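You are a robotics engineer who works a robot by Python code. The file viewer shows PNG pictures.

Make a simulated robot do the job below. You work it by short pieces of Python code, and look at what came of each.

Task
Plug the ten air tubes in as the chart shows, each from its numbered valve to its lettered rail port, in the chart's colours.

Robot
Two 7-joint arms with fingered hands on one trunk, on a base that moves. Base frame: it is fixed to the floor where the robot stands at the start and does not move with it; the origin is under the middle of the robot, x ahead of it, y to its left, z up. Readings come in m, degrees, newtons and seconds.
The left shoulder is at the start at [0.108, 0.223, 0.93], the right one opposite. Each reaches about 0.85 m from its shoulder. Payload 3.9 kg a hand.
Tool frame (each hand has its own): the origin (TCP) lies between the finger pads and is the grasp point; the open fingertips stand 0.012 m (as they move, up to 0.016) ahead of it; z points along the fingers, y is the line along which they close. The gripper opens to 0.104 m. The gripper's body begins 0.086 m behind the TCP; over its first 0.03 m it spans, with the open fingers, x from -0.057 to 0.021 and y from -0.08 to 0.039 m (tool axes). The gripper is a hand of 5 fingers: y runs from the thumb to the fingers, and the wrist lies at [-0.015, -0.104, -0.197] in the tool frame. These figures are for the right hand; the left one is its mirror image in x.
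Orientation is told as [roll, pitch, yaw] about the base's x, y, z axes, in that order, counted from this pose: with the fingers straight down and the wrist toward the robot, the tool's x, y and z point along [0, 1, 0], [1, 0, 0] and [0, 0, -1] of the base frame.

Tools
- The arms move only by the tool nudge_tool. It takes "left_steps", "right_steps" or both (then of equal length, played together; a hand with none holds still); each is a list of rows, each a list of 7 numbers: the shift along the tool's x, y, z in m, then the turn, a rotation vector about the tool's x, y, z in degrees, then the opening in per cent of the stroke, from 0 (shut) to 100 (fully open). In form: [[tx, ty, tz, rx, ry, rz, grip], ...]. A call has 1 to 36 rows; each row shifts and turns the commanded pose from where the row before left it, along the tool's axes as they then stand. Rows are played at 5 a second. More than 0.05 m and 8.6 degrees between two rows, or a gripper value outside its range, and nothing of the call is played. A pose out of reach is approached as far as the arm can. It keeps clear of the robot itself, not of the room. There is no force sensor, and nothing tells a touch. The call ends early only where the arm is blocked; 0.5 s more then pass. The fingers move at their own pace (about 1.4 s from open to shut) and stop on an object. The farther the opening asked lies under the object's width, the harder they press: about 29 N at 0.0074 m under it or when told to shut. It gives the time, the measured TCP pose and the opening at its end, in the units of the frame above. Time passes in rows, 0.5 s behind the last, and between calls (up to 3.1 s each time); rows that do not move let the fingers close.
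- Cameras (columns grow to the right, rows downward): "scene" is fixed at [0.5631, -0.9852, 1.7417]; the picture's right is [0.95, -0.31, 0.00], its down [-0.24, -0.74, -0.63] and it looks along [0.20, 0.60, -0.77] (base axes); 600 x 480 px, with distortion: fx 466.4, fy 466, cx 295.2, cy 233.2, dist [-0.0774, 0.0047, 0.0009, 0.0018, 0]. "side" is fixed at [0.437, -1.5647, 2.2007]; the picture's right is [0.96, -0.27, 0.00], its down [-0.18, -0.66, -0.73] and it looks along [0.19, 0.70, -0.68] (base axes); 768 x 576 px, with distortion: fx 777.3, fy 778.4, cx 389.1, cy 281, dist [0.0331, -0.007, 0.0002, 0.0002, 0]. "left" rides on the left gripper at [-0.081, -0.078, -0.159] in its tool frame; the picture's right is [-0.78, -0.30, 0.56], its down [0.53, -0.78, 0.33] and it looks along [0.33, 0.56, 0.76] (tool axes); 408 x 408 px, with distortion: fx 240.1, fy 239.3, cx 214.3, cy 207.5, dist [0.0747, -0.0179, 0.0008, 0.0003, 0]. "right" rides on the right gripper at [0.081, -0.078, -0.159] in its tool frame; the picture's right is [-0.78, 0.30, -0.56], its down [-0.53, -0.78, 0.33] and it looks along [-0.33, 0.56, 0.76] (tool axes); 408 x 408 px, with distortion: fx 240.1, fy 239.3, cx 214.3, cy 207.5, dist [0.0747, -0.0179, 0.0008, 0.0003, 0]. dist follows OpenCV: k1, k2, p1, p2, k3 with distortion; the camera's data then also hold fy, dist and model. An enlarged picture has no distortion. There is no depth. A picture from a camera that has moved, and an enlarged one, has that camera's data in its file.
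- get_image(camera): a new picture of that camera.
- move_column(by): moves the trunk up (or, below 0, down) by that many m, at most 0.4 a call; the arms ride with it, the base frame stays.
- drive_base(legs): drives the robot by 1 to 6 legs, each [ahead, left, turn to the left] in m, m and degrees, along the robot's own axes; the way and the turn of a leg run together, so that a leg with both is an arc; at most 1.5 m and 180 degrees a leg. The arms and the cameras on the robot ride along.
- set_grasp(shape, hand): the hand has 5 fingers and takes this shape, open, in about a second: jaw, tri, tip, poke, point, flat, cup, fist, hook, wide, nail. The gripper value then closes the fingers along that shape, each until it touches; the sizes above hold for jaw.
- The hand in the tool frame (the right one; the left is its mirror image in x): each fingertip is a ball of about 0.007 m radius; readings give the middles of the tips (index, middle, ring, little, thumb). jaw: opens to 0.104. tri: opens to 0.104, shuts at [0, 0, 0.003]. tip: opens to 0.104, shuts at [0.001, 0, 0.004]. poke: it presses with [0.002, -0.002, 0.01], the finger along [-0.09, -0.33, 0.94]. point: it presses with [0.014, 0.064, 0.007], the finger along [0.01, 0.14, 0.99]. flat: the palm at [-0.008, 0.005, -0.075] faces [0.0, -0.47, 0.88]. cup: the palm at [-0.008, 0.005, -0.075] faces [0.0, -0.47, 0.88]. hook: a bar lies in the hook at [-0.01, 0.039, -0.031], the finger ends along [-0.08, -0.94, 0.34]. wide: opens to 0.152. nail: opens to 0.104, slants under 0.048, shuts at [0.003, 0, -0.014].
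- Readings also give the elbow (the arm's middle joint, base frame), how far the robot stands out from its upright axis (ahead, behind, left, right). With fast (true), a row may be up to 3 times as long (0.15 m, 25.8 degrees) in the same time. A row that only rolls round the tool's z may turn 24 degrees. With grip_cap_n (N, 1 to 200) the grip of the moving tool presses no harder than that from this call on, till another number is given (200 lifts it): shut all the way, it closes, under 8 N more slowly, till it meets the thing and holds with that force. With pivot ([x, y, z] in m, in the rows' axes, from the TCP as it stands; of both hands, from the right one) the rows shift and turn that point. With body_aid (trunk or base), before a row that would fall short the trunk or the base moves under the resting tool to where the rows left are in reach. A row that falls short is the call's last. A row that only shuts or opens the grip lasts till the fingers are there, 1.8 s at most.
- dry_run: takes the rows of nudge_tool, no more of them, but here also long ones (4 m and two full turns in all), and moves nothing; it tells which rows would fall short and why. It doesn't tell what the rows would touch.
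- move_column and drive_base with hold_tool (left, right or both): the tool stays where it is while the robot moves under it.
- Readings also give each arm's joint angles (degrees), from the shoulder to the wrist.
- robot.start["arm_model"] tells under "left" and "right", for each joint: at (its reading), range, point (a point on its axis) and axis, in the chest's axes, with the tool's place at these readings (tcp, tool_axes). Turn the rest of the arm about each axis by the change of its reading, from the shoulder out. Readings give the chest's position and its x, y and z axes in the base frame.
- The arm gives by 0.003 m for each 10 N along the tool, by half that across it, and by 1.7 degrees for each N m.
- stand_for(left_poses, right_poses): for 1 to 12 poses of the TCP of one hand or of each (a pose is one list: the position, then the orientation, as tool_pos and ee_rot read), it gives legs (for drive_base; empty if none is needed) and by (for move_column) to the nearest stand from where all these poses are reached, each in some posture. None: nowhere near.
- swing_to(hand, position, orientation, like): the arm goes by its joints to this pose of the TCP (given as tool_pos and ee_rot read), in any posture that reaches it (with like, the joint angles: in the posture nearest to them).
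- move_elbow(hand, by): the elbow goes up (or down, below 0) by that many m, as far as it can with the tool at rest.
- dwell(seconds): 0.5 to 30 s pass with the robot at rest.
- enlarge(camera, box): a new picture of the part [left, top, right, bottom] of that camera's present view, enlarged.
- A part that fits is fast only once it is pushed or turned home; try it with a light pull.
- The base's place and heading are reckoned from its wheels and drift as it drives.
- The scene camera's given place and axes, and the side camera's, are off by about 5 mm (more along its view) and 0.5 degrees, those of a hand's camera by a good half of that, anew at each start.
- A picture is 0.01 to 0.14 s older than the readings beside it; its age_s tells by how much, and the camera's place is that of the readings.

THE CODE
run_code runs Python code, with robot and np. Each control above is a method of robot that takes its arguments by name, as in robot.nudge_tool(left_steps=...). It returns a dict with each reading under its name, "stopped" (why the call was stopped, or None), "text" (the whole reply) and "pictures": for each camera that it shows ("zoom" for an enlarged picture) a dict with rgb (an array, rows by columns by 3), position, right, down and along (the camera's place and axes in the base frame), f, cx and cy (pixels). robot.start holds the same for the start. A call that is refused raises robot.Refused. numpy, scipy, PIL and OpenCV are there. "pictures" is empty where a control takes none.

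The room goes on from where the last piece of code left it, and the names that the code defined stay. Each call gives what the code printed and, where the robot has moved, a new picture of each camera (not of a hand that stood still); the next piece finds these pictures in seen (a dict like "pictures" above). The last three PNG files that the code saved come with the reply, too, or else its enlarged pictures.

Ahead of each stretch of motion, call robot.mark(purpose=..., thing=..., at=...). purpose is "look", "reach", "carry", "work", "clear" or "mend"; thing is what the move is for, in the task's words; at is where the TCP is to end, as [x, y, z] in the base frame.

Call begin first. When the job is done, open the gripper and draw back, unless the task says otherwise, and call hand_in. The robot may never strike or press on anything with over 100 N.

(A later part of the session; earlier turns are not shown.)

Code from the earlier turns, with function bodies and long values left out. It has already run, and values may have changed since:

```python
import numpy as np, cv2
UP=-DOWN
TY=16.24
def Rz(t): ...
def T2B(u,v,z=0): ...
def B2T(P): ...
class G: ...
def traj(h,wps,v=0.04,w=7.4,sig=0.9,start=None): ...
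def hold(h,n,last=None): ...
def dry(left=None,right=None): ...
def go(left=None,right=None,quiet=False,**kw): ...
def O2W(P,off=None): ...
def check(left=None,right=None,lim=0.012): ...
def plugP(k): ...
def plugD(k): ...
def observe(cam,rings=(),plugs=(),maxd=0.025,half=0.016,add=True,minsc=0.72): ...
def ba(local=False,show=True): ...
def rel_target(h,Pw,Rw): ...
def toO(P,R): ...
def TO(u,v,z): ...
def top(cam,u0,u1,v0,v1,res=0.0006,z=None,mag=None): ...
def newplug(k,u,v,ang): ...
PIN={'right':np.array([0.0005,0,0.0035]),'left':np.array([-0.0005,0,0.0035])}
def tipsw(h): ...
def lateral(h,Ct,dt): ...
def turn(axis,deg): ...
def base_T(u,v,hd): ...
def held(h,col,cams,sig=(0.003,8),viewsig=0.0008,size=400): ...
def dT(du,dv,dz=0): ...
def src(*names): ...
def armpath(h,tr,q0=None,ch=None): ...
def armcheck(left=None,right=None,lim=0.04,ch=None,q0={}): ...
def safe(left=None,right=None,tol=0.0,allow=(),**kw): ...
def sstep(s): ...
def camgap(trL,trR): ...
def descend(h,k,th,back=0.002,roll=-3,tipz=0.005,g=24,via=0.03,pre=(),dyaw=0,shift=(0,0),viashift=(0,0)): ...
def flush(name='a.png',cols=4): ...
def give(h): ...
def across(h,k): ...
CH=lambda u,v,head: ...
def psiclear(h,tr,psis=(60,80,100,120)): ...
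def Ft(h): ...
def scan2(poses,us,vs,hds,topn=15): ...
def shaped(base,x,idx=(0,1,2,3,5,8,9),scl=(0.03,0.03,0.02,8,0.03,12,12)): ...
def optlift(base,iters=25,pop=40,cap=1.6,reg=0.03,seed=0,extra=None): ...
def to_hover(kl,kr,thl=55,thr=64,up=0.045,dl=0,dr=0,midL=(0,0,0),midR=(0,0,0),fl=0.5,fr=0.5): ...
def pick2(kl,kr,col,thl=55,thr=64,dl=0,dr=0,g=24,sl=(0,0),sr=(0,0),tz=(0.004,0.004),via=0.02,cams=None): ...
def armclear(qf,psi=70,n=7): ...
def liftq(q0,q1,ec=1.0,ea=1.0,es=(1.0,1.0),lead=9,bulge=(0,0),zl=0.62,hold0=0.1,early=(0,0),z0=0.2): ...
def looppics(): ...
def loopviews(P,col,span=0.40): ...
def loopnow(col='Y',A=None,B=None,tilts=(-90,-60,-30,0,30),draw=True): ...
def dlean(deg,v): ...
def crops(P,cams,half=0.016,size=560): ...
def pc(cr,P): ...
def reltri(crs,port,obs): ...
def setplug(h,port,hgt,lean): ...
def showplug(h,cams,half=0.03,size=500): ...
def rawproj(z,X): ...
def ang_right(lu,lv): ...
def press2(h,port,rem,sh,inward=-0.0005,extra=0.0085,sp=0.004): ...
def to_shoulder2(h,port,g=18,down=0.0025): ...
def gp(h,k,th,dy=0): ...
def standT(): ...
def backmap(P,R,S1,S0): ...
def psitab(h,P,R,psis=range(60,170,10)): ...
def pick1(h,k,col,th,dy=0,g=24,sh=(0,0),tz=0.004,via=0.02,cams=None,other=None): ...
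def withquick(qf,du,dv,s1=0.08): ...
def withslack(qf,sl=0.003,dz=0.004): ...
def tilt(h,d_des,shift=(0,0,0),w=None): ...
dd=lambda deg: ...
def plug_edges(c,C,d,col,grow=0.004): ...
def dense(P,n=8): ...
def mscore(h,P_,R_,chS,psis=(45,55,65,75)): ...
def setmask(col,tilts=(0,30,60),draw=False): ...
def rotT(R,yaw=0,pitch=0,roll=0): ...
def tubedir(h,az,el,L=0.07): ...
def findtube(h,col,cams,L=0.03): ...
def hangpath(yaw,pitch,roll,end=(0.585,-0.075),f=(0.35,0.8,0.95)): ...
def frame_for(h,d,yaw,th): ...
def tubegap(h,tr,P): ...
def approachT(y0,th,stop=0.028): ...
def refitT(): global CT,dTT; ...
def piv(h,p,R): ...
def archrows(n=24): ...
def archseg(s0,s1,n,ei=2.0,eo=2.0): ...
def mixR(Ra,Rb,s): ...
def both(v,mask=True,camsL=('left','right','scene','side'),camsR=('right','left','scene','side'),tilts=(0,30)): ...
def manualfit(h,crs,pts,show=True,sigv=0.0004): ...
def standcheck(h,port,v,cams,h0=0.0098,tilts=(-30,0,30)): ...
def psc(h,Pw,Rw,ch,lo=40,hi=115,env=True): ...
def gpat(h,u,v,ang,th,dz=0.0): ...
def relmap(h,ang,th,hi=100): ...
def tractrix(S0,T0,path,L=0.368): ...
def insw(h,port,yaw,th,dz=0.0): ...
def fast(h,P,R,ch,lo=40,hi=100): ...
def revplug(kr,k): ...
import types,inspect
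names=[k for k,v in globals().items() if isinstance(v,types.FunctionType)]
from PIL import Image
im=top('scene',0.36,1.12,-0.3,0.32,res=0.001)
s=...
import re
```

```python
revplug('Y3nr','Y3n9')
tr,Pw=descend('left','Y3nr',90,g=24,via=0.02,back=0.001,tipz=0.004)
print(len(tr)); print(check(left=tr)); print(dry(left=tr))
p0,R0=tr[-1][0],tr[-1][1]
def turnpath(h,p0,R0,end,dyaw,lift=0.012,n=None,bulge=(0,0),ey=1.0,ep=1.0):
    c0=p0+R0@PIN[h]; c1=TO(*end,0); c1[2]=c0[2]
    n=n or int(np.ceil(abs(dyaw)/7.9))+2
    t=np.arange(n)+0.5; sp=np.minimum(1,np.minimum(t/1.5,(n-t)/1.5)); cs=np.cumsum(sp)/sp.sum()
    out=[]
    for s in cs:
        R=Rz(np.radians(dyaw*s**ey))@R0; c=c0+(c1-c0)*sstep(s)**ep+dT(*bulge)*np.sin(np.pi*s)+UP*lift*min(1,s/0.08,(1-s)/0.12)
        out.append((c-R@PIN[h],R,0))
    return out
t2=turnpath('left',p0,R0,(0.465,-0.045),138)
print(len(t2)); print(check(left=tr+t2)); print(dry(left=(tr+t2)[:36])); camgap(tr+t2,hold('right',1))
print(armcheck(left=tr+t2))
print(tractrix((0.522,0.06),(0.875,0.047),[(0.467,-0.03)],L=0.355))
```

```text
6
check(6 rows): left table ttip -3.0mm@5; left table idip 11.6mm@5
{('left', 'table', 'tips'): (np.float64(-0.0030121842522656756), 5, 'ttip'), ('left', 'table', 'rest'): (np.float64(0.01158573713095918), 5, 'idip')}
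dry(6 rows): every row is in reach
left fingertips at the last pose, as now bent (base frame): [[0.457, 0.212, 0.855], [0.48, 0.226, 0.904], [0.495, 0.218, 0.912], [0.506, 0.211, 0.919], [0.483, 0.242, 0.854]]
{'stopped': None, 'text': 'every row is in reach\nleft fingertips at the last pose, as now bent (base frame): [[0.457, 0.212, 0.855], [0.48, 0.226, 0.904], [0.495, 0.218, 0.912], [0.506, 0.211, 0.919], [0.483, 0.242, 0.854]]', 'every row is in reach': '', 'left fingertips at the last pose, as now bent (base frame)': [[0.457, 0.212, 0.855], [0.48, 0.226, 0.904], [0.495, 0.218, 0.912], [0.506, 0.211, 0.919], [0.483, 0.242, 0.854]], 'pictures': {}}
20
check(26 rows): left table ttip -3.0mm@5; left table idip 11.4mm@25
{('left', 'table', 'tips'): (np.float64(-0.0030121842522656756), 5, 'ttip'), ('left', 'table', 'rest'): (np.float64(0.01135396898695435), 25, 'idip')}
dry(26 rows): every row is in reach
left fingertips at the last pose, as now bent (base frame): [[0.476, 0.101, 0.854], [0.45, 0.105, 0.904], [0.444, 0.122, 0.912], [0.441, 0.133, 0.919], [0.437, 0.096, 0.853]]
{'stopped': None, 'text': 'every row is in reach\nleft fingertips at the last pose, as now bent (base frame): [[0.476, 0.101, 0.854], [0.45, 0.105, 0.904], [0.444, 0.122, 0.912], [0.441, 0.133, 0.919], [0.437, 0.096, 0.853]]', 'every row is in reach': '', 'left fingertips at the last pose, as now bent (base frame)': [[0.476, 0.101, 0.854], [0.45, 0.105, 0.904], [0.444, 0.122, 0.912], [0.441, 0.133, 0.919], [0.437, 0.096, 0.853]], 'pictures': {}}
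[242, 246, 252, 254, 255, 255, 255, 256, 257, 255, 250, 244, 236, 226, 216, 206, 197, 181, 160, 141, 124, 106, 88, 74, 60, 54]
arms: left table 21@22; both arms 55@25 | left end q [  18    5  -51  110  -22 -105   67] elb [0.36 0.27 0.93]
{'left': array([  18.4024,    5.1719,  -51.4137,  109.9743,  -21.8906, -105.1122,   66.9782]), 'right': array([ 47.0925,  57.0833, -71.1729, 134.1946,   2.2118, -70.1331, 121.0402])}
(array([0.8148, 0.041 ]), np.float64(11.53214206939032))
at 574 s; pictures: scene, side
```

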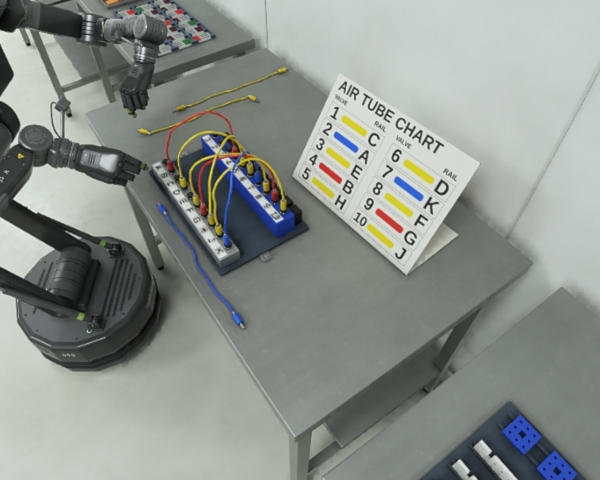

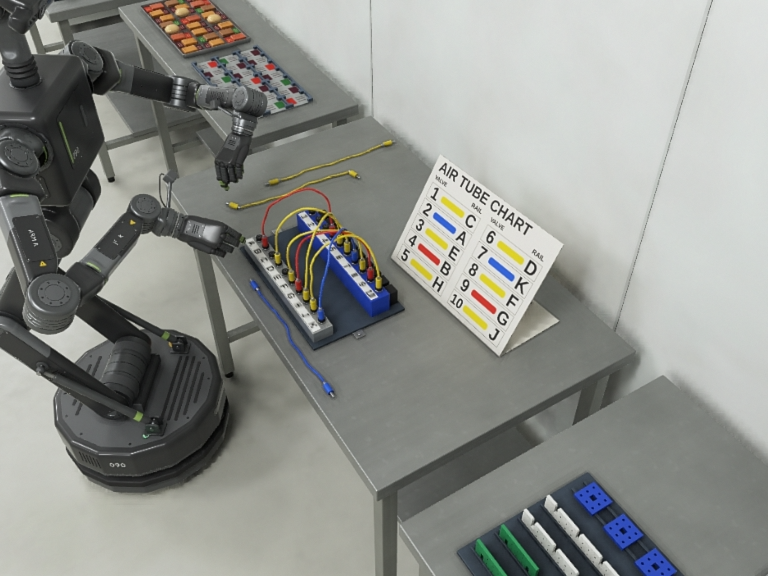

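```python
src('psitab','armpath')
print(G.r['left_elbow'] if 'left_elbow' in G.r else [k for k in G.r])
o=armpath('left',tr+t2)
try:
    for x in o[::3]: print([np.round(np.degrees(y)) if np.size(y)==7 else np.round(y,3) for y in x])
except Exception as e: print(type(o),e)
psiclear('left',t2[::3]+[t2[-1]],psis=(40,60,80,100,120))
```

```text
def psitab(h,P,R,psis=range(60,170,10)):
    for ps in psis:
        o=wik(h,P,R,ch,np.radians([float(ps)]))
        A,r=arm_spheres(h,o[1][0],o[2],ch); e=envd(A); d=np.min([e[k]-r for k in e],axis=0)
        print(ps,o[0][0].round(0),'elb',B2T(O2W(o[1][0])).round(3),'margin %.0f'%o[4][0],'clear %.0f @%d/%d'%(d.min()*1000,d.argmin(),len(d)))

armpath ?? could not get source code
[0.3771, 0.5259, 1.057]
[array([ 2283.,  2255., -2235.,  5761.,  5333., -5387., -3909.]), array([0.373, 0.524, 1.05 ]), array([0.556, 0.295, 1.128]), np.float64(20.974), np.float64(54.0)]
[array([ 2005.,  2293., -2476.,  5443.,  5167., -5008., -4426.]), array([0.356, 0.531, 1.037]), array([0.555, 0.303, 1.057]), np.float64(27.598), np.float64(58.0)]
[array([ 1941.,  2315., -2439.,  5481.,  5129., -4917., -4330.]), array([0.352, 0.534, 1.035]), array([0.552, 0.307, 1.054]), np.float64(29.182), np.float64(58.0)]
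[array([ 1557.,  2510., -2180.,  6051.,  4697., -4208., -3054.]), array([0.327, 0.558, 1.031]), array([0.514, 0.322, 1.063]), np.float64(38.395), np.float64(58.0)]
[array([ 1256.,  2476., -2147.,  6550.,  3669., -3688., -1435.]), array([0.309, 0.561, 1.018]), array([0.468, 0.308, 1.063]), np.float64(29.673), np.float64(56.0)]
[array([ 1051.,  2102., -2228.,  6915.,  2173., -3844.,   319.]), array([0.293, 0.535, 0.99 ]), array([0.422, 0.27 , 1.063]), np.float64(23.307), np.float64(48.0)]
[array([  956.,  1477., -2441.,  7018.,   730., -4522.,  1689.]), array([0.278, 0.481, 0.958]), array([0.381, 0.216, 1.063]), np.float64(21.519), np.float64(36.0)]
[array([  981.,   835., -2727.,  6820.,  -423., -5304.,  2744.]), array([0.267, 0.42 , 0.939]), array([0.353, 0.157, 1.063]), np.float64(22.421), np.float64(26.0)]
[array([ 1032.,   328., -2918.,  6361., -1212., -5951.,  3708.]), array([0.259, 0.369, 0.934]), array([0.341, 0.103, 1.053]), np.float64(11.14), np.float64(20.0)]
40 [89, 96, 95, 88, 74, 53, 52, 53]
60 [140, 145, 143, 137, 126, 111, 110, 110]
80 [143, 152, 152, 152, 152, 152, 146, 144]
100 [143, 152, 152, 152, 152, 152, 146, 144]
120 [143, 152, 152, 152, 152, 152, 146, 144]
at 574 s; pictures: none, as the robot has not moved
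```

```python
robot.mark(purpose='reach',thing='near plug of the yellow tube for 3-E',at=[float(x) for x in tr[-1][0]])
def pickrev(h,kr,th=90,g=24,cap=6,via=0.02):
    tr,P_=descend(h,kr,th,g=g,via=via,back=-0.001,tipz=0.004)
    safe(**{h:tr},grip_cap_n=cap); G.ims=[]
    al=[round(float((t-plugP(kr))@plugD(kr))*1000,1) for t in tipsw(h)]; tz_=[round(float(t[2]-G.zt)*1000,1) for t in tipsw(h)]; gv=give(h); ac=across(h,kr)
    print(h,'along',al,'tips',tz_,'give %.1f across %.1f'%(gv*1000,ac*1000))
    if not(abs(np.mean(al))<5 and abs(ac)<0.004 and max(tz_)<11.5 and gv<0.0068): print('NOT CLOSED'); return False
    p,R=G.cmd[h]; s=R[:,1]*ac*0.5-UP*np.clip(0.0032-gv,0,0.002)
    go(**{h:[(p+s*0.6,R,0),(p+s,R,0),(p+s,R,0),(p+s,R,0)]},grip_cap_n=cap)
    Ct,dt=G.inh[h]; G.inh[h]=(Ct,-dt); G.tubemask=None
    held(h,'Y',(h,'scene','side'),sig=(0.002,4)); lateral(h,*G.inh[h]); return True
pickrev('left','Y3nr'); flush('a.png',3); print(G.r['left_opening'],G.r['left_elbow'])
```

```text
check(6 rows): left table ttip -3.0mm@5; left table idip 11.6mm@5
arms: clear | left end q [ 35  40 -44  94  90 -87 -78] elb [0.5  0.4  1.04]
left T [0.5141 0.083  0.8634] err mm [-0.4 -1.6  5. ] deg 0.52 open 0.0243 q [ 34  39 -42  95  89 -88 -77] elb [0.49 0.41 1.03]
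left along [2.0, 0.9] tips [9.9, 9.5] give 5.0 across -0.8
left T [0.5148 0.0837 0.8636] err mm [-0.2 -1.   5.2] deg 0.60 open 0.0004 q [ 34  39 -42  95  89 -88 -77] elb [0.49 0.41 1.03]
left in hand [-1.9 -5.8  7.2] theta 89.7 side -2.6 dirT [-0.494  0.869 -0.011] sd [0.5 0.7 0.6 1.1 1.4] shift [[-0.6, -0.2], [-0.3, 0.1], [-0.3, -0.0]] [181, 41, 46]
  plug against the tips: outward 3.5, along 0.4, across 1.8 mm
0.0004 [0.3566, 0.5287, 1.0326]
at 578 s; pictures: scene, left, side, a.png
```

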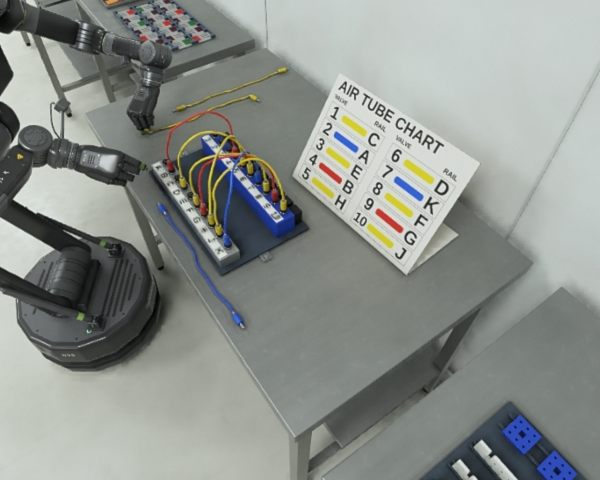

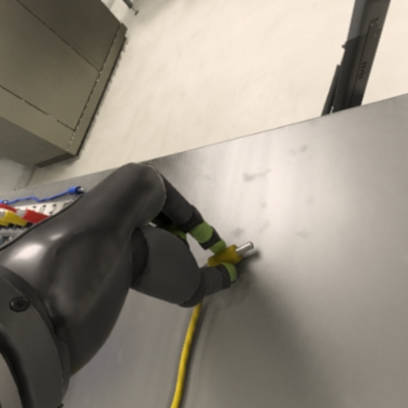

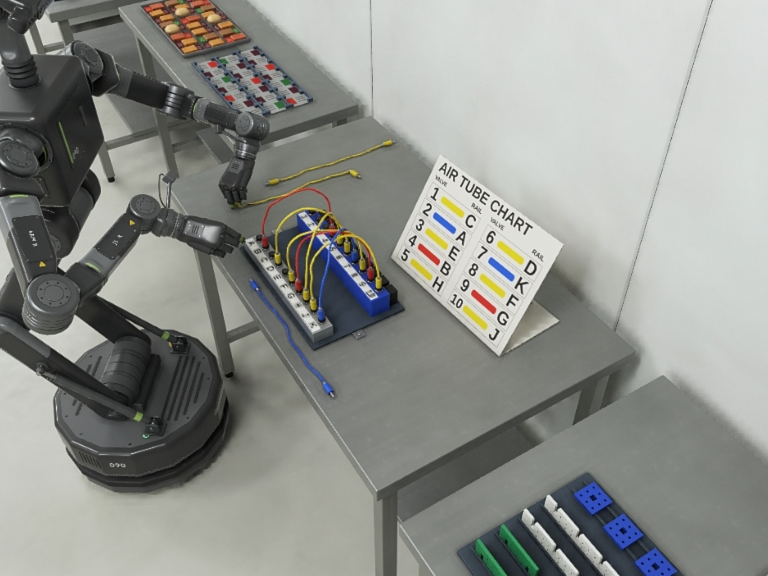

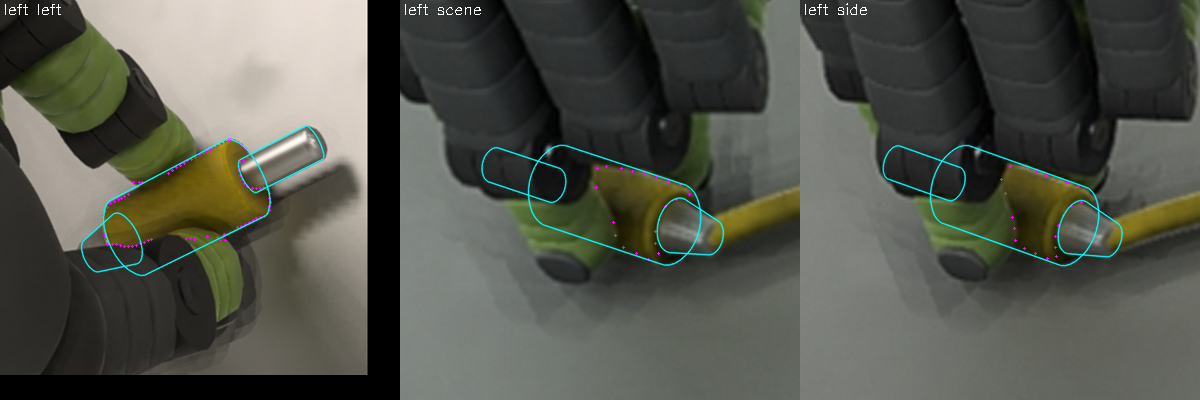

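```python
ft=np.array(G.r['left_fingertips']); print(ft, np.linalg.norm(ft[0]-ft[4])); print(G.r['text'][:1500])
print(G.inh['left'])
```

```text
[[-0.0018  0.0035  0.0037]
 [ 0.0077 -0.0028 -0.0573]
 [ 0.024  -0.0068 -0.0642]
 [ 0.0359 -0.007  -0.0688]
 [-0.0012 -0.0187  0.0037]] 0.0222081066279861
t: 577.6
left_tool_pos: [0.4719, 0.2245, 0.8628]
left_ee_rot: [0.0, -2.4, -130.1]
left_opening: 0.0004
left_shape: tip
left_fingertips: [[-0.0018, 0.0035, 0.0037], [0.0077, -0.0028, -0.0573], [0.024, -0.0068, -0.0642], [0.0359, -0.007, -0.0688], [-0.0012, -0.0187, 0.0037]]
left_joint angles: [34.0, 39.1, -41.7, 95.1, 88.6, -88.3, -76.9]
left_elbow: [0.3566, 0.5287, 1.0326]
right_tool_pos: [0.4605, -0.0913, 0.9985]
right_ee_rot: [40.0, -12.4, -45.0]
right_opening: 0.0242
right_shape: tip
right_fingertips: [[0.0005, 0.0196, 0.0044], [-0.0083, -0.0036, -0.0482], [-0.0247, -0.0066, -0.0554], [-0.0357, -0.0079, -0.0619], [0.0, -0.0207, 0.0031]]
right_joint angles: [46.5, 56.8, -71.3, 134.6, 1.2, -70.6, 121.5]
right_elbow: [0.0888, -0.3392, 1.1127]
left joints allow a turn about the tool's z of: [130.0, -180.0]
trunk travel left (down, up): [-0.357, 0.035]
robot x, y, heading: [0.0709, 0.1741, -16.3]
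stands out: [0.483, 0.33, 0.5, 0.557]
chest position: [0.0466, 0.1803, 1.2426]
chest axes: [[0.96, -0.2801, -0.0051], [0.2801, 0.96, 0.0003], [0.0048, -0.0017, 1.0]]
(array([-0.0019, -0.0058,  0.0072]), array([-0.9989, -0.0462,  0.0057]))
at 578 s; pictures: none, as the robot has not moved
```

```python
p0,R0=G.cmd['left']
t2=turnpath('left',p0,R0,(0.465,-0.045),140,lift=0.014)
# begin with a short straight lift, end with the tips just over the table
t2=[(p0+UP*0.007,R0,0)]+[(p+UP*0.004,R,0) for p,R,g in t2]
robot.mark(purpose='carry',thing='near plug of the yellow tube for 3-E',at=[float(x) for x in t2[-1][0]])
safe(left=t2[:14],grip_cap_n=8)
print(G.r['left_opening'],G.r['left_elbow'],G.r['left_fingertips'])
o=armpath('left',t2[14:]); print([np.round(x[1],3) for x in o]); print(armcheck(left=t2[14:]))
```

```text
check(14 rows): left table ttip 4.3mm@0
arms: clear | left end q [ 16  24 -41 123  12 -81  29] elb [0.4  0.37 0.95]
left T [ 0.4807 -0.0019  0.8745] err mm [ 1.8  0.5 -1.9] deg 0.40 open 0.0074 q [ 13  22 -38 123  10 -81  26] elb [0.38 0.37 0.95]
0.0074 [0.2594, 0.4659, 0.9456] [[-0.0008, 0.0081, 0.0042], [0.0081, -0.0023, -0.0576], [0.0253, -0.0039, -0.0645], [0.0374, -0.007, -0.0703], [-0.001, -0.0162, 0.0034]]
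[array([0.254, 0.442, 0.938]), array([0.248, 0.42 , 0.932]), array([0.247, 0.402, 0.93 ]), array([0.246, 0.384, 0.929]), array([0.242, 0.368, 0.928]), array([0.237, 0.353, 0.928]), array([0.238, 0.349, 0.929])]
arms: left table 21@2; both arms 51@6 | left end q [  16    1  -47  110  -27 -105   63] elb [0.33 0.26 0.93]
{'left': array([  15.5909,    1.4217,  -47.4202,  109.6612,  -26.7463, -104.8078,   63.2254]), 'right': array([ 47.6282,  56.8497, -71.3967, 133.9507,   2.5525, -70.2242, 120.9879])}
at 582 s; pictures: scene, left, side
```

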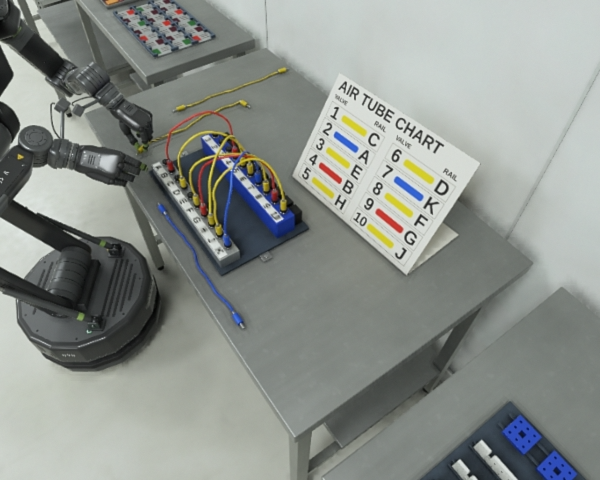

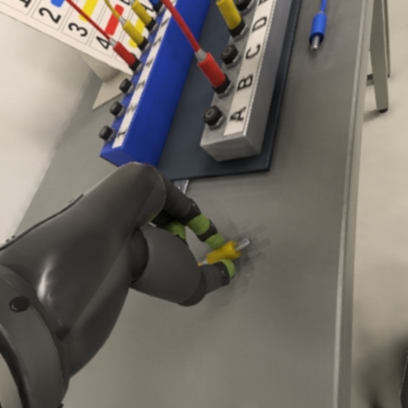

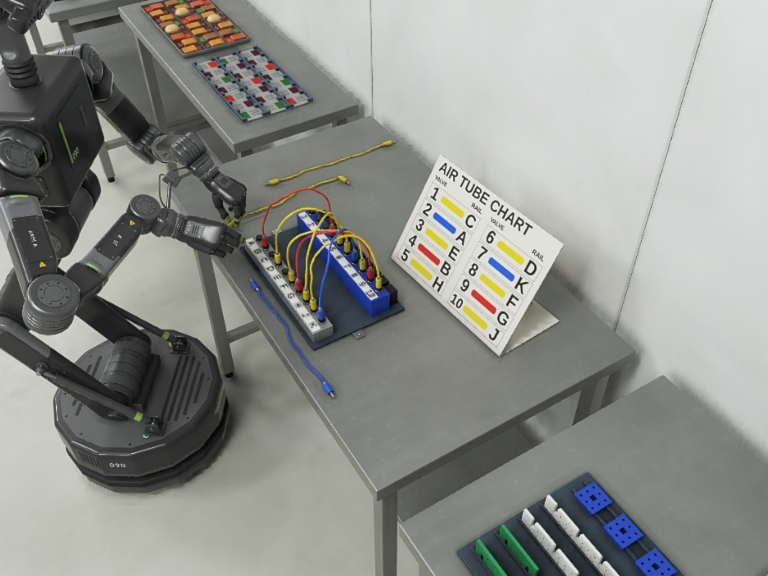

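```python
im=top('scene',0.38,0.95,-0.2,0.2,res=0.0008); im2=top('side',0.38,0.95,-0.2,0.2,res=0.0008); Image.fromarray(np.hstack([im,im2])).save('t1.png')
G.ims=[]; held('left','Y',('left','scene','side'),sig=(0.003,12)); lateral('left',*G.inh['left']); flush('a.png',3)
```

```text
left in hand [-3.2 -3.4  4.7] theta 91.0 side -4.2 dirT [-0.863 -0.505  0.007] sd [0.5 0.7 0.7 0.4 1. ] shift [[1.4, 0.2], [0.5, -0.7], [0.4, -0.4]] [171, 53, 60]
  plug against the tips: outward 0.9, along 2.2, across 0.6 mm
at 582 s; pictures: t1.png, a.png
```

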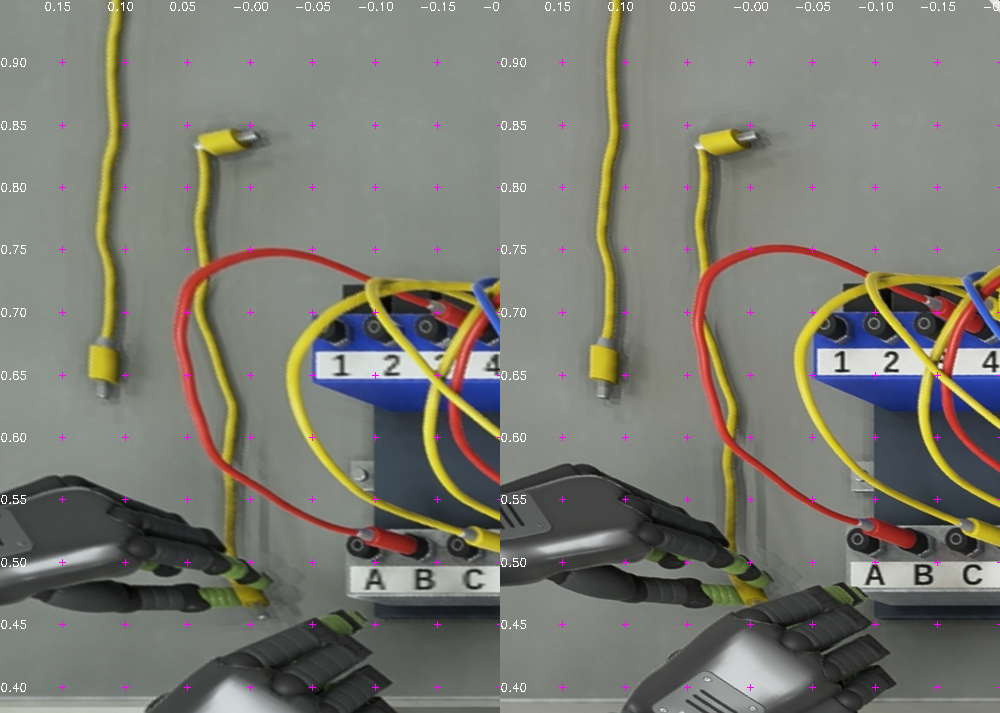

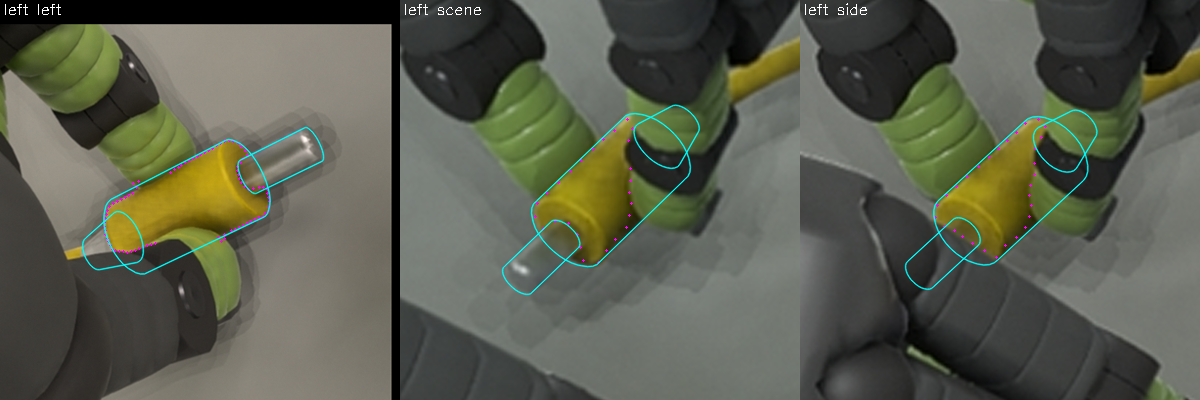

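```python
chS=CH(0.117,0.135,-33.8)
for (u,v) in ((0.825,0.02),(0.80,0.015),(0.78,0.01)):
    print(u,v)
    for ang in (-77,-60,-45,-30,-15,0,15):
        print('  ',ang,[ (th,psc('left',*gpat('left',u,v,ang,th),chS,lo=30,hi=120)) for th in (40,52,64,76)])
```

```text
0.825 0.02
   -77 [(40, (-9, None)), (52, (-9, None)), (64, (-9, None)), (76, (-9, None))]
   -60 [(40, (-9, None)), (52, (-9, None)), (64, (-9, None)), (76, (-9, None))]
   -45 [(40, (1.5, 30)), (52, (-9, None)), (64, (-9, None)), (76, (-9, None))]
   -30 [(40, (2.7, 50)), (52, (2.4, 30)), (64, (1.0, 30)), (76, (-9, None))]
   -15 [(40, (2.7, 60)), (52, (3.3, 70)), (64, (2.5, 30)), (76, (0.5, 30))]
   0 [(40, (2.7, 70)), (52, (3.6, 70)), (64, (3.2, 60)), (76, (2.1, 30))]
   15 [(40, (2.7, 70)), (52, (3.6, 70)), (64, (3.6, 70)), (76, (2.9, 40))]
0.8 0.015
   -77 [(40, (-9, None)), (52, (-9, None)), (64, (-9, None)), (76, (-9, None))]
   -60 [(40, (-9, None)), (52, (-9, None)), (64, (-9, None)), (76, (-9, None))]
   -45 [(40, (2.0, 30)), (52, (1.8, 30)), (64, (-9, None)), (76, (-9, None))]
   -30 [(40, (2.7, 60)), (52, (3.1, 60)), (64, (2.1, 30)), (76, (-9, None))]
   -15 [(40, (2.7, 70)), (52, (3.6, 70)), (64, (3.1, 50)), (76, (1.9, 30))]
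   0 [(40, (2.7, 70)), (52, (3.6, 80)), (64, (3.7, 70)), (76, (2.9, 40))]
   15 [(40, (2.7, 70)), (52, (3.6, 80)), (64, (4.1, 80)), (76, (3.5, 60))]
0.78 0.01
   -77 [(40, (-9, None)), (52, (-9, None)), (64, (-9, None)), (76, (-9, None))]
   -60 [(40, (0.9, 30)), (52, (-9, None)), (64, (-9, None)), (76, (-9, None))]
   -45 [(40, (2.3, 40)), (52, (2.5, 30)), (64, (1.4, 30)), (76, (-9, None))]
   -30 [(40, (2.7, 60)), (52, (3.5, 70)), (64, (2.7, 30)), (76, (1.3, 30))]
   -15 [(40, (2.7, 70)), (52, (3.6, 80)), (64, (3.6, 70)), (76, (2.6, 30))]
   0 [(40, (2.7, 70)), (52, (3.6, 80)), (64, (4.1, 80)), (76, (3.3, 60))]
   15 [(40, (2.7, 70)), (52, (3.6, 80)), (64, (4.2, 80)), (76, (3.9, 70))]
at 582 s; pictures: none, as the robot has not moved
```

```python
rest=t2[14:]; pe,Re=rest[-1][0],rest[-1][1]
print('end T',B2T(O2W(pe)), 'vs start z',p0[2])
relrows=[(pe-UP*0.001,Re,0),(pe-UP*0.001,Re,14),(pe-UP*0.001,Re,24)]
PLh,RLh=toO(*gpat('left',0.805,0.03,0,52,dz=0.06))
PRh,RRh=toO(*gpat('right',0.465,-0.045,-101,64,dz=0.06))
st=(pe-UP*0.001,Re,24)
tl=traj('left',[(pe+UP*0.035,Re,26,0.02),(TO(0.58,0.05,0.95),mixR(Re,RLh,0.4),32),(PLh,RLh,36,0.02)],start=st)
trL=rest+relrows+tl
tR=traj('right',[(TO(0.43,-0.15,0.975),mixR(G.cmd['right'][1],RRh,0.55),24),(PRh,RRh,24,0.015)])
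print(len(rest),len(tl),len(tR))
for dly in (len(trL)-len(tR),):
    trR=hold('right',dly)+tR
    camgap(trL,trR); check(trL,trR); print(armcheck(trL,trR)); dry(trL,trR)
print(psc('right',*gpat('right',0.465,-0.045,-101,64),chS,lo=40,hi=130))
```

```text
end T [ 0.4649 -0.0445  0.8624] vs start z 0.8583857635974511
7 24 18
[134, 117, 102, 83, 70, 56, 50, 50, 50, 50, 51, 52, 55, 71, 84, 104, 127, 141, 139, 130, 122, 115, 111, 111, 114, 118, 124, 132, 141, 149, 150, 153, 155, 155]
check(34 rows): left table ttip -0.0mm@9
arms: left table 21@2; both arms 51@7; left joint margin 7@13 | left end q [ 38  37 -32  82  45 -47 -47] elb [0.51 0.38 1.04] | right end q [  63    6  -93  108   17 -105   64] elb [ 0.24 -0.22  1.09]
{'left': array([ 37.8823,  36.5459, -32.305 ,  82.3435,  44.956 , -46.8991, -47.0389]), 'right': array([  63.2561,    6.2124,  -93.0268,  108.3486,   16.9163, -105.2323,   63.5427])}
dry(34 rows): every row is in reach
left fingertips at the last pose, as now bent (base frame): [[0.76, 0.264, 0.912], [0.727, 0.266, 0.966], [0.735, 0.272, 0.982], [0.74, 0.276, 0.993], [0.752, 0.286, 0.912]]
right fingertips at the last pose, as now bent (base frame): [[0.475, 0.102, 0.915], [0.448, 0.114, 0.964], [0.446, 0.101, 0.978], [0.445, 0.094, 0.989], [0.437, 0.098, 0.914]]
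(1.4, 100)
at 582 s; pictures: scene, side
```

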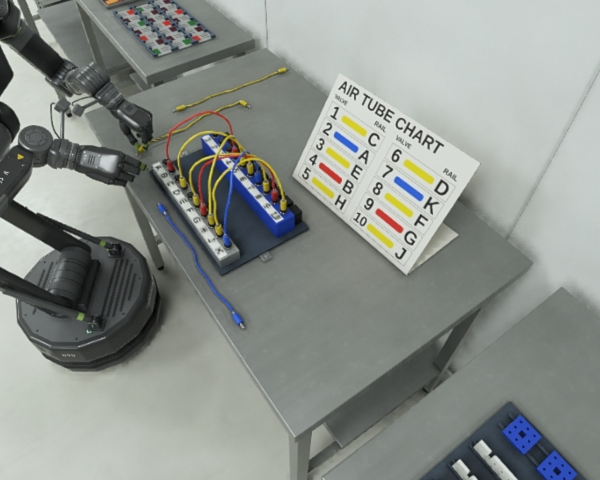

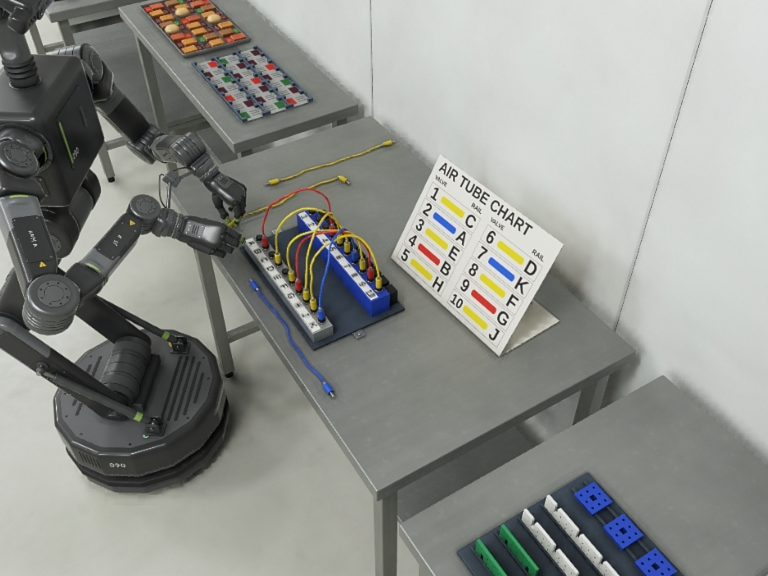

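```python
robot.mark(purpose='carry',thing='near plug of the yellow tube for 3-E',at=[float(x) for x in pe])
safe(left=rest+relrows,grip_cap_n=8)
print(G.r['left_opening'])
robot.mark(purpose='reach',thing='both plugs of the yellow tube for 3-E',at=[float(x) for x in PLh])
trR=hold('right',len(tl)-len(tR))+tR
safe(tl,trR)
im=top('scene',0.38,0.95,-0.2,0.2,res=0.0008); im2=top('side',0.38,0.95,-0.2,0.2,res=0.0008); Image.fromarray(np.hstack([im,im2])).save('t1.png')
```

```text
check(10 rows): left table ttip -0.0mm@9
arms: left table 21@2; both arms 51@7 | left end q [  16    1  -47  110  -27 -105   63] elb [0.33 0.26 0.93]
left T [ 0.4661 -0.0348  0.8638] err mm [ 1.2 -0.8  2.4] deg 0.16 open 0.0296 q [  14    0  -46  110  -29 -104   62] elb [0.32 0.27 0.93]
0.0296
check(24 rows): left table ttip 2.2mm@0
arms: left table 22@5; both arms 51@0; left joint margin 7@3 | left end q [ 38  37 -32  82  45 -47 -47] elb [0.5  0.38 1.04] | right end q [  63    6  -93  108   17 -105   64] elb [ 0.24 -0.22  1.09]
left T [0.8021 0.0493 0.9148] err mm [ 0.9  1.3 -2.7] deg 0.23 open 0.0362 q [ 43  43 -45  83  48 -41 -39] elb [0.52 0.41 1.07]
right T [ 0.4676 -0.0304  0.9169] err mm [ 1.5  2.3 -0.9] deg 0.37 open 0.0242 q [  66    6  -96  109   19 -104   67] elb [ 0.26 -0.22  1.1 ]
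at 591 s; pictures: scene, right, left, side, t1.png
```

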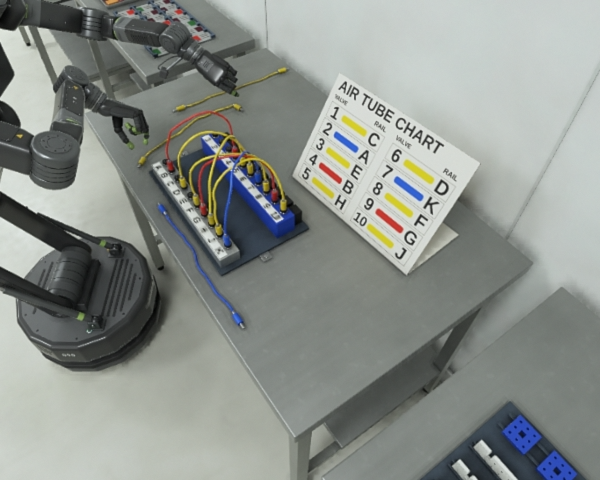

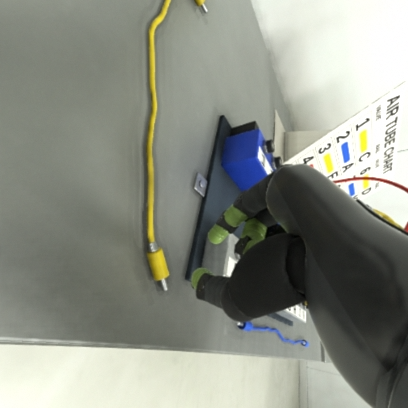

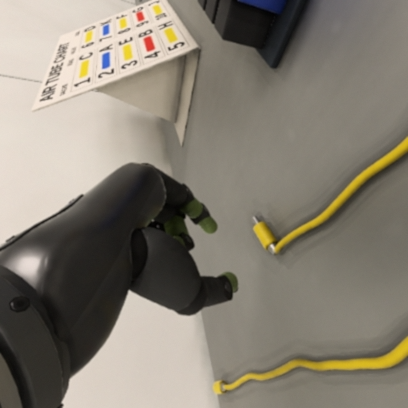

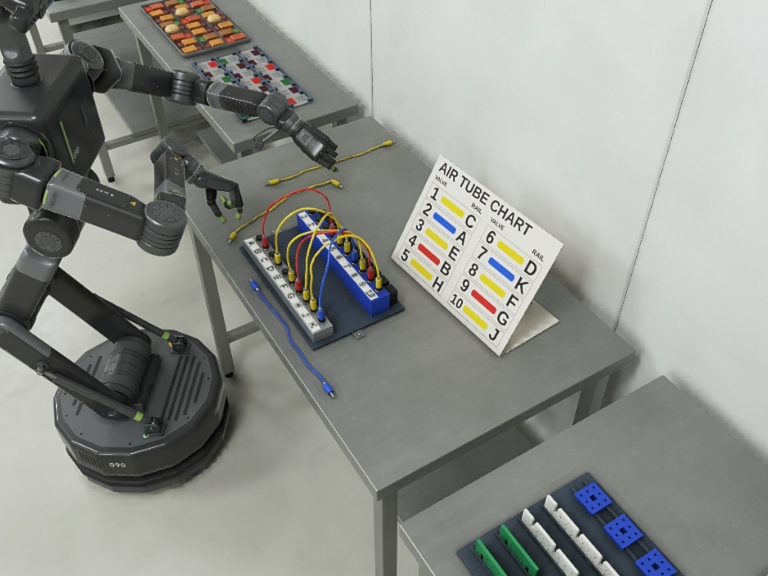

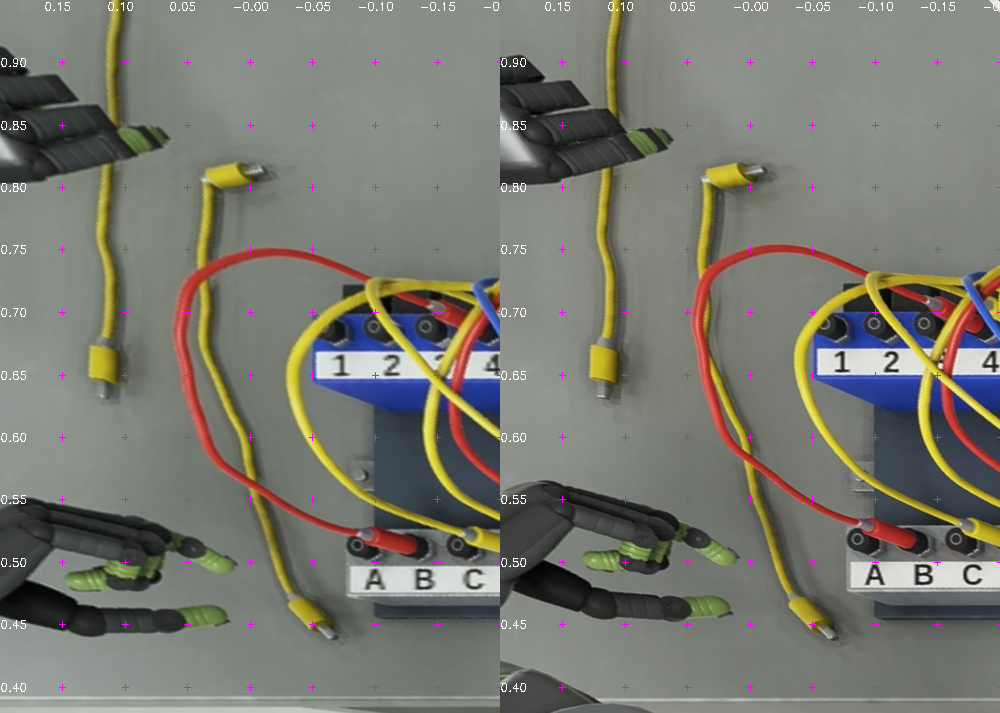

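```python
newplug('Y3n10',0.459,-0.046,-140); newplug('Y3f10',0.810,0.016,-78)
for k in ('Y3n10','Y3f10'): 
    try: COLP=None
    except: pass
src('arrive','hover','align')
import dis
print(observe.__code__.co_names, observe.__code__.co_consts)
```

```text
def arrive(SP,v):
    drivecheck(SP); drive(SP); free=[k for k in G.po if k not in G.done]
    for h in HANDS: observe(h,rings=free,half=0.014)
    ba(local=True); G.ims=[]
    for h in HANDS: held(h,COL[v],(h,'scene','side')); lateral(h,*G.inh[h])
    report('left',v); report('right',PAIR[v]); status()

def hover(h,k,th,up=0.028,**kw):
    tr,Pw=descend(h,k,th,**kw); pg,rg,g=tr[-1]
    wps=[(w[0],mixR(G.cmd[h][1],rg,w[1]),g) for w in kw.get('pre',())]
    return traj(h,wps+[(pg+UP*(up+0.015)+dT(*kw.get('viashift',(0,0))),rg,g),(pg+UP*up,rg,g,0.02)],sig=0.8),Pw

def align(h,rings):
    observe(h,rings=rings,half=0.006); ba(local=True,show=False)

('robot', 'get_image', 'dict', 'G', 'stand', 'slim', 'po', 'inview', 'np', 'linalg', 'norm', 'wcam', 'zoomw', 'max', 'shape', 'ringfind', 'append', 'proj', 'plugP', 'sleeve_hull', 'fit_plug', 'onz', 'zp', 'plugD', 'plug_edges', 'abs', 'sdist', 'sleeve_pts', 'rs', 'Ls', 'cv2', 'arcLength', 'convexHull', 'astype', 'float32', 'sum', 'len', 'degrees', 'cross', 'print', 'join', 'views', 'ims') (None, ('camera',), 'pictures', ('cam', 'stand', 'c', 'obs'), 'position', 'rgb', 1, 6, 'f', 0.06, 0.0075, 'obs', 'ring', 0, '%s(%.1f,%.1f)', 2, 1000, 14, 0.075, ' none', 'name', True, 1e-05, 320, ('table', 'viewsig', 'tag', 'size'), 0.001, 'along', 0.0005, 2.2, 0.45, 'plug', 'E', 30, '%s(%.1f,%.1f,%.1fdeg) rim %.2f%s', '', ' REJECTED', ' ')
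at 591 s; pictures: none, as the robot has not moved
```

```python
G.ims=[]; G.tubemask=None
observe('right',plugs=['Y3n10'],rings=['1'] if False else ())
observe('left',plugs=['Y3f10'])
observe('scene',plugs=['Y3n10','Y3f10']); observe('side',plugs=['Y3n10','Y3f10'])
ba(local=True); flush('a.png',4)
def plT(k): 
    P=B2T(plugP(k)); return (round(P[0],4),round(P[1],4),round(np.degrees(G.PL[k][2])-TY,1))
print(plT('Y3n10'),plT('Y3f10'))
u,v,a=plT('Y3n10')
for ang in (-140,-130,-120,-110,-100):
    print(ang,[(th,psc('right',*gpat('right',u,v,ang,th),chS,lo=40,hi=140)) for th in (52,64,76,88)])
```

```text
right Y3n10(0.8,-0.5,3.4deg) rim 0.89
left Y3f10(-0.4,-0.0,-2.0deg) rim 0.66
scene Y3n10(0.3,-2.7,3.6deg) rim 0.54 Y3f10(0.3,-1.4,0.4deg) rim 0.53
side Y3n10(-0.1,-3.1,3.8deg) rim 0.52 Y3f10(0.1,-1.3,0.6deg) rim 0.60
off [ -2.2 -15.6] -1.26 rms 0.20
 nz right [0.3 0.7 0.1] [-0.06  0.03 -0.01]
 nz left [-0.1  0.   0.2] [-0.01 -0.01  0.  ]
(np.float64(0.4585), np.float64(-0.0486), np.float64(-135.7)) (np.float64(0.8097), np.float64(0.0148), np.float64(-78.2))
-140 [(52, (0.2, 100)), (64, (0.7, 100)), (76, (1.1, 100)), (88, (1.5, 100))]
-130 [(52, (0.4, 100)), (64, (0.9, 100)), (76, (1.3, 100)), (88, (1.8, 100))]
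-120 [(52, (0.6, 100)), (64, (1.1, 100)), (76, (1.5, 100)), (88, (2.1, 100))]
-110 [(52, (0.8, 100)), (64, (1.3, 100)), (76, (1.8, 100)), (88, (2.3, 90))]
-100 [(52, (1.0, 100)), (64, (1.5, 100)), (76, (2.1, 90)), (88, (2.2, 50))]
at 591 s; pictures: a.png
```

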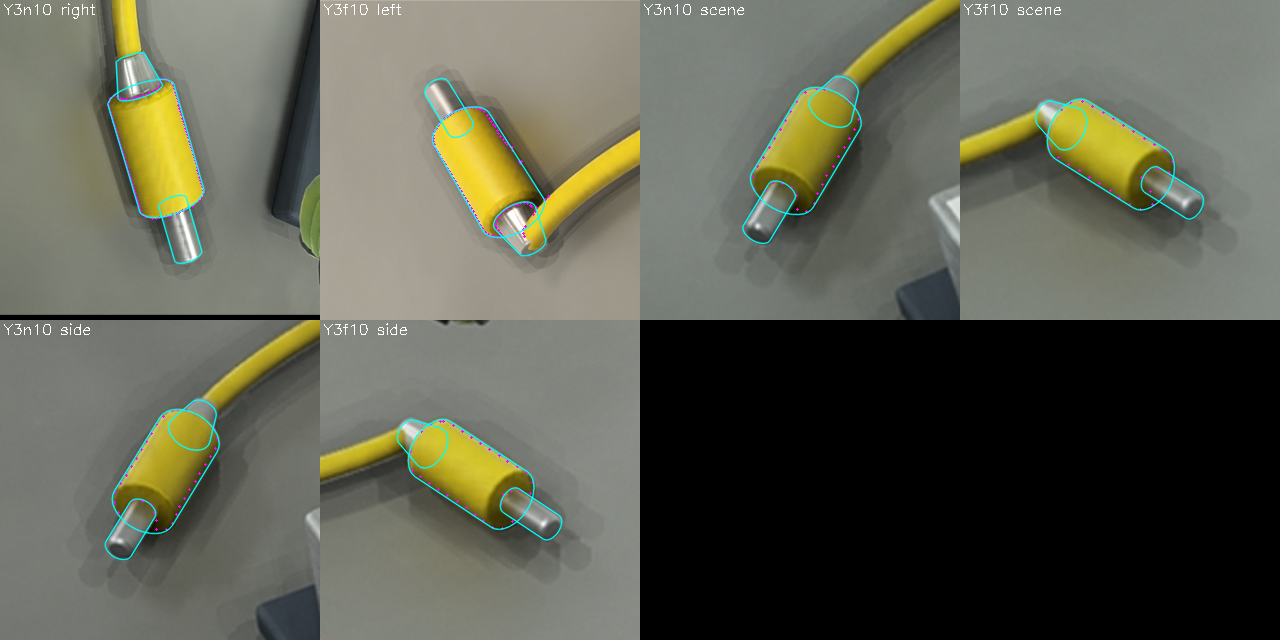

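```python
trR,PRw=descend('right','Y3n10',66,g=24,via=0.022,dyaw=8,back=0.001,tipz=0.004)
K=B2T(plugP('Y3f10')-plugD('Y3f10')*0.022); print('K',K)
_,RLw=gpat('left',0.82,0.03,4,52); ti=np.array(G.r['left_fingertips'][0]); tt=np.array(G.r['left_fingertips'][4]); print(ti,tt)
def idxpose(ang,dz=0.0,r=0.032):
    Pt=T2B(K[0]+r*np.cos(np.radians(ang)),K[1]+r*np.sin(np.radians(ang)),G.zt+0.0098+dz)
    return rel_target('left',Pt-RLw@ti,RLw)
p1,r1=idxpose(-118,0.02); p2,_=idxpose(-118,0.0)
trL=traj('left',[(p1,r1,36),(p2,r1,36,0.008)],sig=0.6)
print(len(trL),len(trR),'thumb rel index T',B2T(RLw@(tt-ti)).round(4))
sw=[(*idxpose(a),36) for a in (-110,-98,-84,-70,-56,-43,-32,-25,-22)]
n=max(len(trL),len(trR))
check(trL+sw,trR); print(armcheck(trL,trR)); camgap(trL,trR); dry(trL+sw,trR)
```

```text
K [0.8052 0.0363 0.8575]
[0.     0.0257 0.0042] [-0.0003 -0.0264  0.0031]
6 8 thumb rel index T [-0.0045  0.0519 -0.002 ]
check(15 rows): left table ttip 3.8mm@5; right table ttip -2.5mm@7; right table idip 10.3mm@7
arms: right joint margin 6@3 | left end q [ 37  41 -46  84  34 -38 -27] elb [0.51 0.4  1.04] | right end q [  71   -3 -108   93   36 -107   98] elb [ 0.29 -0.19  1.13]
{'left': array([ 37.4171,  40.6402, -46.1155,  83.647 ,  33.9436, -37.5359, -26.8783]), 'right': array([  70.6668,   -3.1975, -108.1752,   92.7926,   35.9304, -106.817 ,   98.058 ])}
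[151, 141, 127, 107, 96, 92, 91, 91]
dry(15 rows): every row is in reach
left fingertips at the last pose, as now bent (base frame): [[0.787, 0.275, 0.861], [0.753, 0.296, 0.906], [0.758, 0.302, 0.922], [0.762, 0.305, 0.934], [0.768, 0.323, 0.86]]
right fingertips at the last pose, as now bent (base frame): [[0.469, 0.087, 0.856], [0.45, 0.109, 0.906], [0.442, 0.098, 0.919], [0.438, 0.092, 0.929], [0.432, 0.101, 0.855]]
at 591 s; pictures: scene, side
```

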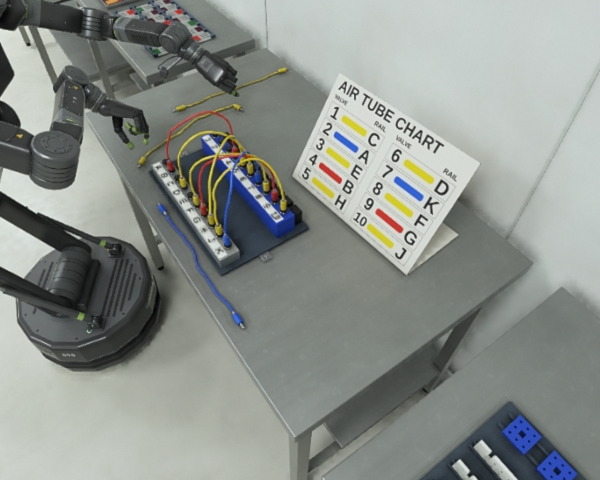

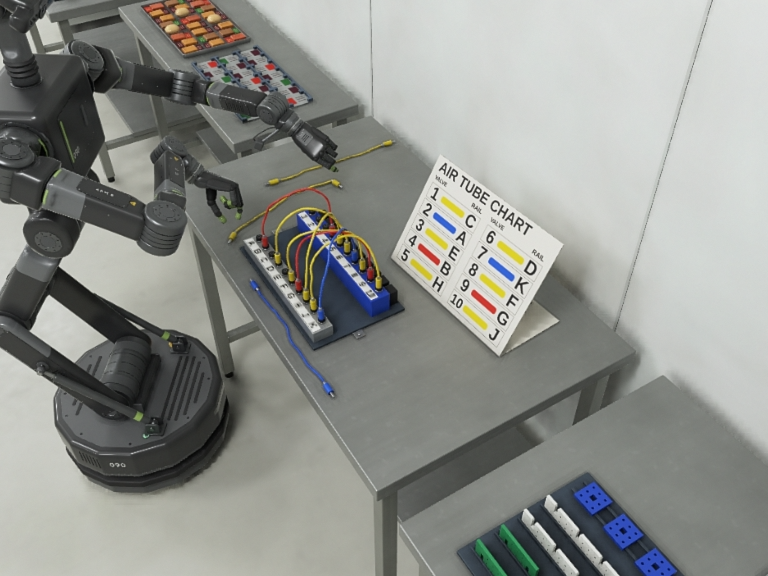

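```python
for sg in (1,-1):
    Rtry=turn(T2B(1,0),sg*2.0)@RLw
    if abs((Rtry@(tt-ti))[2])<0.001: RLw=Rtry; break
print(B2T(RLw@(tt-ti)).round(4))
p1,r1=idxpose(-118,0.02); p2,_=idxpose(-118,0.0)
trL=traj('left',[(p1,r1,36),(p2,r1,36,0.008)],sig=0.6); trL=hold('left',len(trR)-len(trL))+trL
sw=[(*idxpose(a),36) for a in (-117,-114,-106,-94,-80,-66,-52,-40,-30,-24,-22)]
robot.mark(purpose='reach',thing='both plugs of the yellow tube for 3-E',at=[float(x) for x in trR[-1][0]])
safe(trL,trR,grip_cap_n=7)
h,k='right','Y3n10'
al=[round(float((t-plugP(k))@plugD(k))*1000,1) for t in tipsw(h)]; tz_=[round(float(t[2]-G.zt)*1000,1) for t in tipsw(h)]; gv=give(h); ac=across(h,k)
print(h,'along',al,'tips',tz_,'give %.1f across %.1f'%(gv*1000,ac*1000))
tl_=tipsw('left'); print('left tips',[((B2T(t)-[K[0],K[1],G.zt])*1000).round(1) for t in tl_])
okR=abs(np.mean(al))<5 and abs(ac)<0.004 and max(tz_)<11.5 and gv<0.0068; okL=abs(tl_[0][2]-G.zt-0.0098)<0.002
if okR and okL:
    p,R=G.cmd[h]; s=R[:,1]*ac*0.5-UP*np.clip(0.0032-gv,0,0.002)
    robot.mark(purpose='work',thing='far plug of the yellow tube for 3-E',at=[float(x) for x in sw[-1][0]])
    go(sw,[(p+s*0.6,R,0)]+[(p+s,R,0)]*(len(sw)-1),grip_cap_n=7)
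    G.ims=[]; held('right','Y',('right','scene','side'),sig=(0.002,6)); lateral('right',*G.inh['right']); flush('a.png',3)
    im=top('scene',0.72,0.90,-0.06,0.14,res=0.0004); im2=top('left',0.72,0.90,-0.06,0.14,res=0.0004); Image.fromarray(np.hstack([im,im2])).save('t1.png')
```

```text
[-0.0045  0.0519 -0.0002]
check(8 rows): right table ttip -2.5mm@7; left table ttip 5.6mm@7; right table idip 10.3mm@7
arms: right joint margin 6@3 | left end q [ 39  40 -47  84  34 -40 -27] elb [0.51 0.39 1.05] | right end q [  71   -3 -108   93   36 -107   98] elb [ 0.29 -0.19  1.13]
left T [0.7842 0.0526 0.8642] err mm [ 0.7  1.5 -1.6] deg 0.24 open 0.0362 q [ 37  39 -44  83  34 -40 -30] elb [0.5  0.4  1.04]
right T [ 0.4609 -0.0342  0.8628] err mm [1.2 2.9 4.2] deg 0.23 open 0.0236 q [  57   -1  -94   93   18 -114   84] elb [ 0.25 -0.17  1.06]
right along [-4.6, 1.5] tips [9.0, 8.6] give 4.2 across -0.1
left tips [array([-15.4, -27.9,  10.8]), array([-19.9,  24. ,  10.7])]
left T [0.8274 0.0688 0.8631] err mm [-0.2  0.2 -2.7] deg 0.30 open 0.0363 q [ 42  40 -46  73  45 -36 -40] elb [0.51 0.4  1.06]
right T [ 0.4608 -0.034   0.8622] err mm [1.1 3.  3.6] deg 0.17 open 0.0095 q [  57   -1  -94   93   18 -114   84] elb [ 0.26 -0.18  1.06]
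right in hand [ 0.7 -4.   5.3] theta 65.9 side -1.4 dirT [-0.633 -0.774  0.   ] sd [0.5 0.7 0.6 0.6 0.7] shift [[0.5, 0.6], [0.5, -0.4], [0.5, -0.3]] [189, 56, 60]
  plug against the tips: outward 1.7, along 0.1, across -0.4 mm
at 597 s; pictures: scene, right, left, side, a.png, t1.png
```

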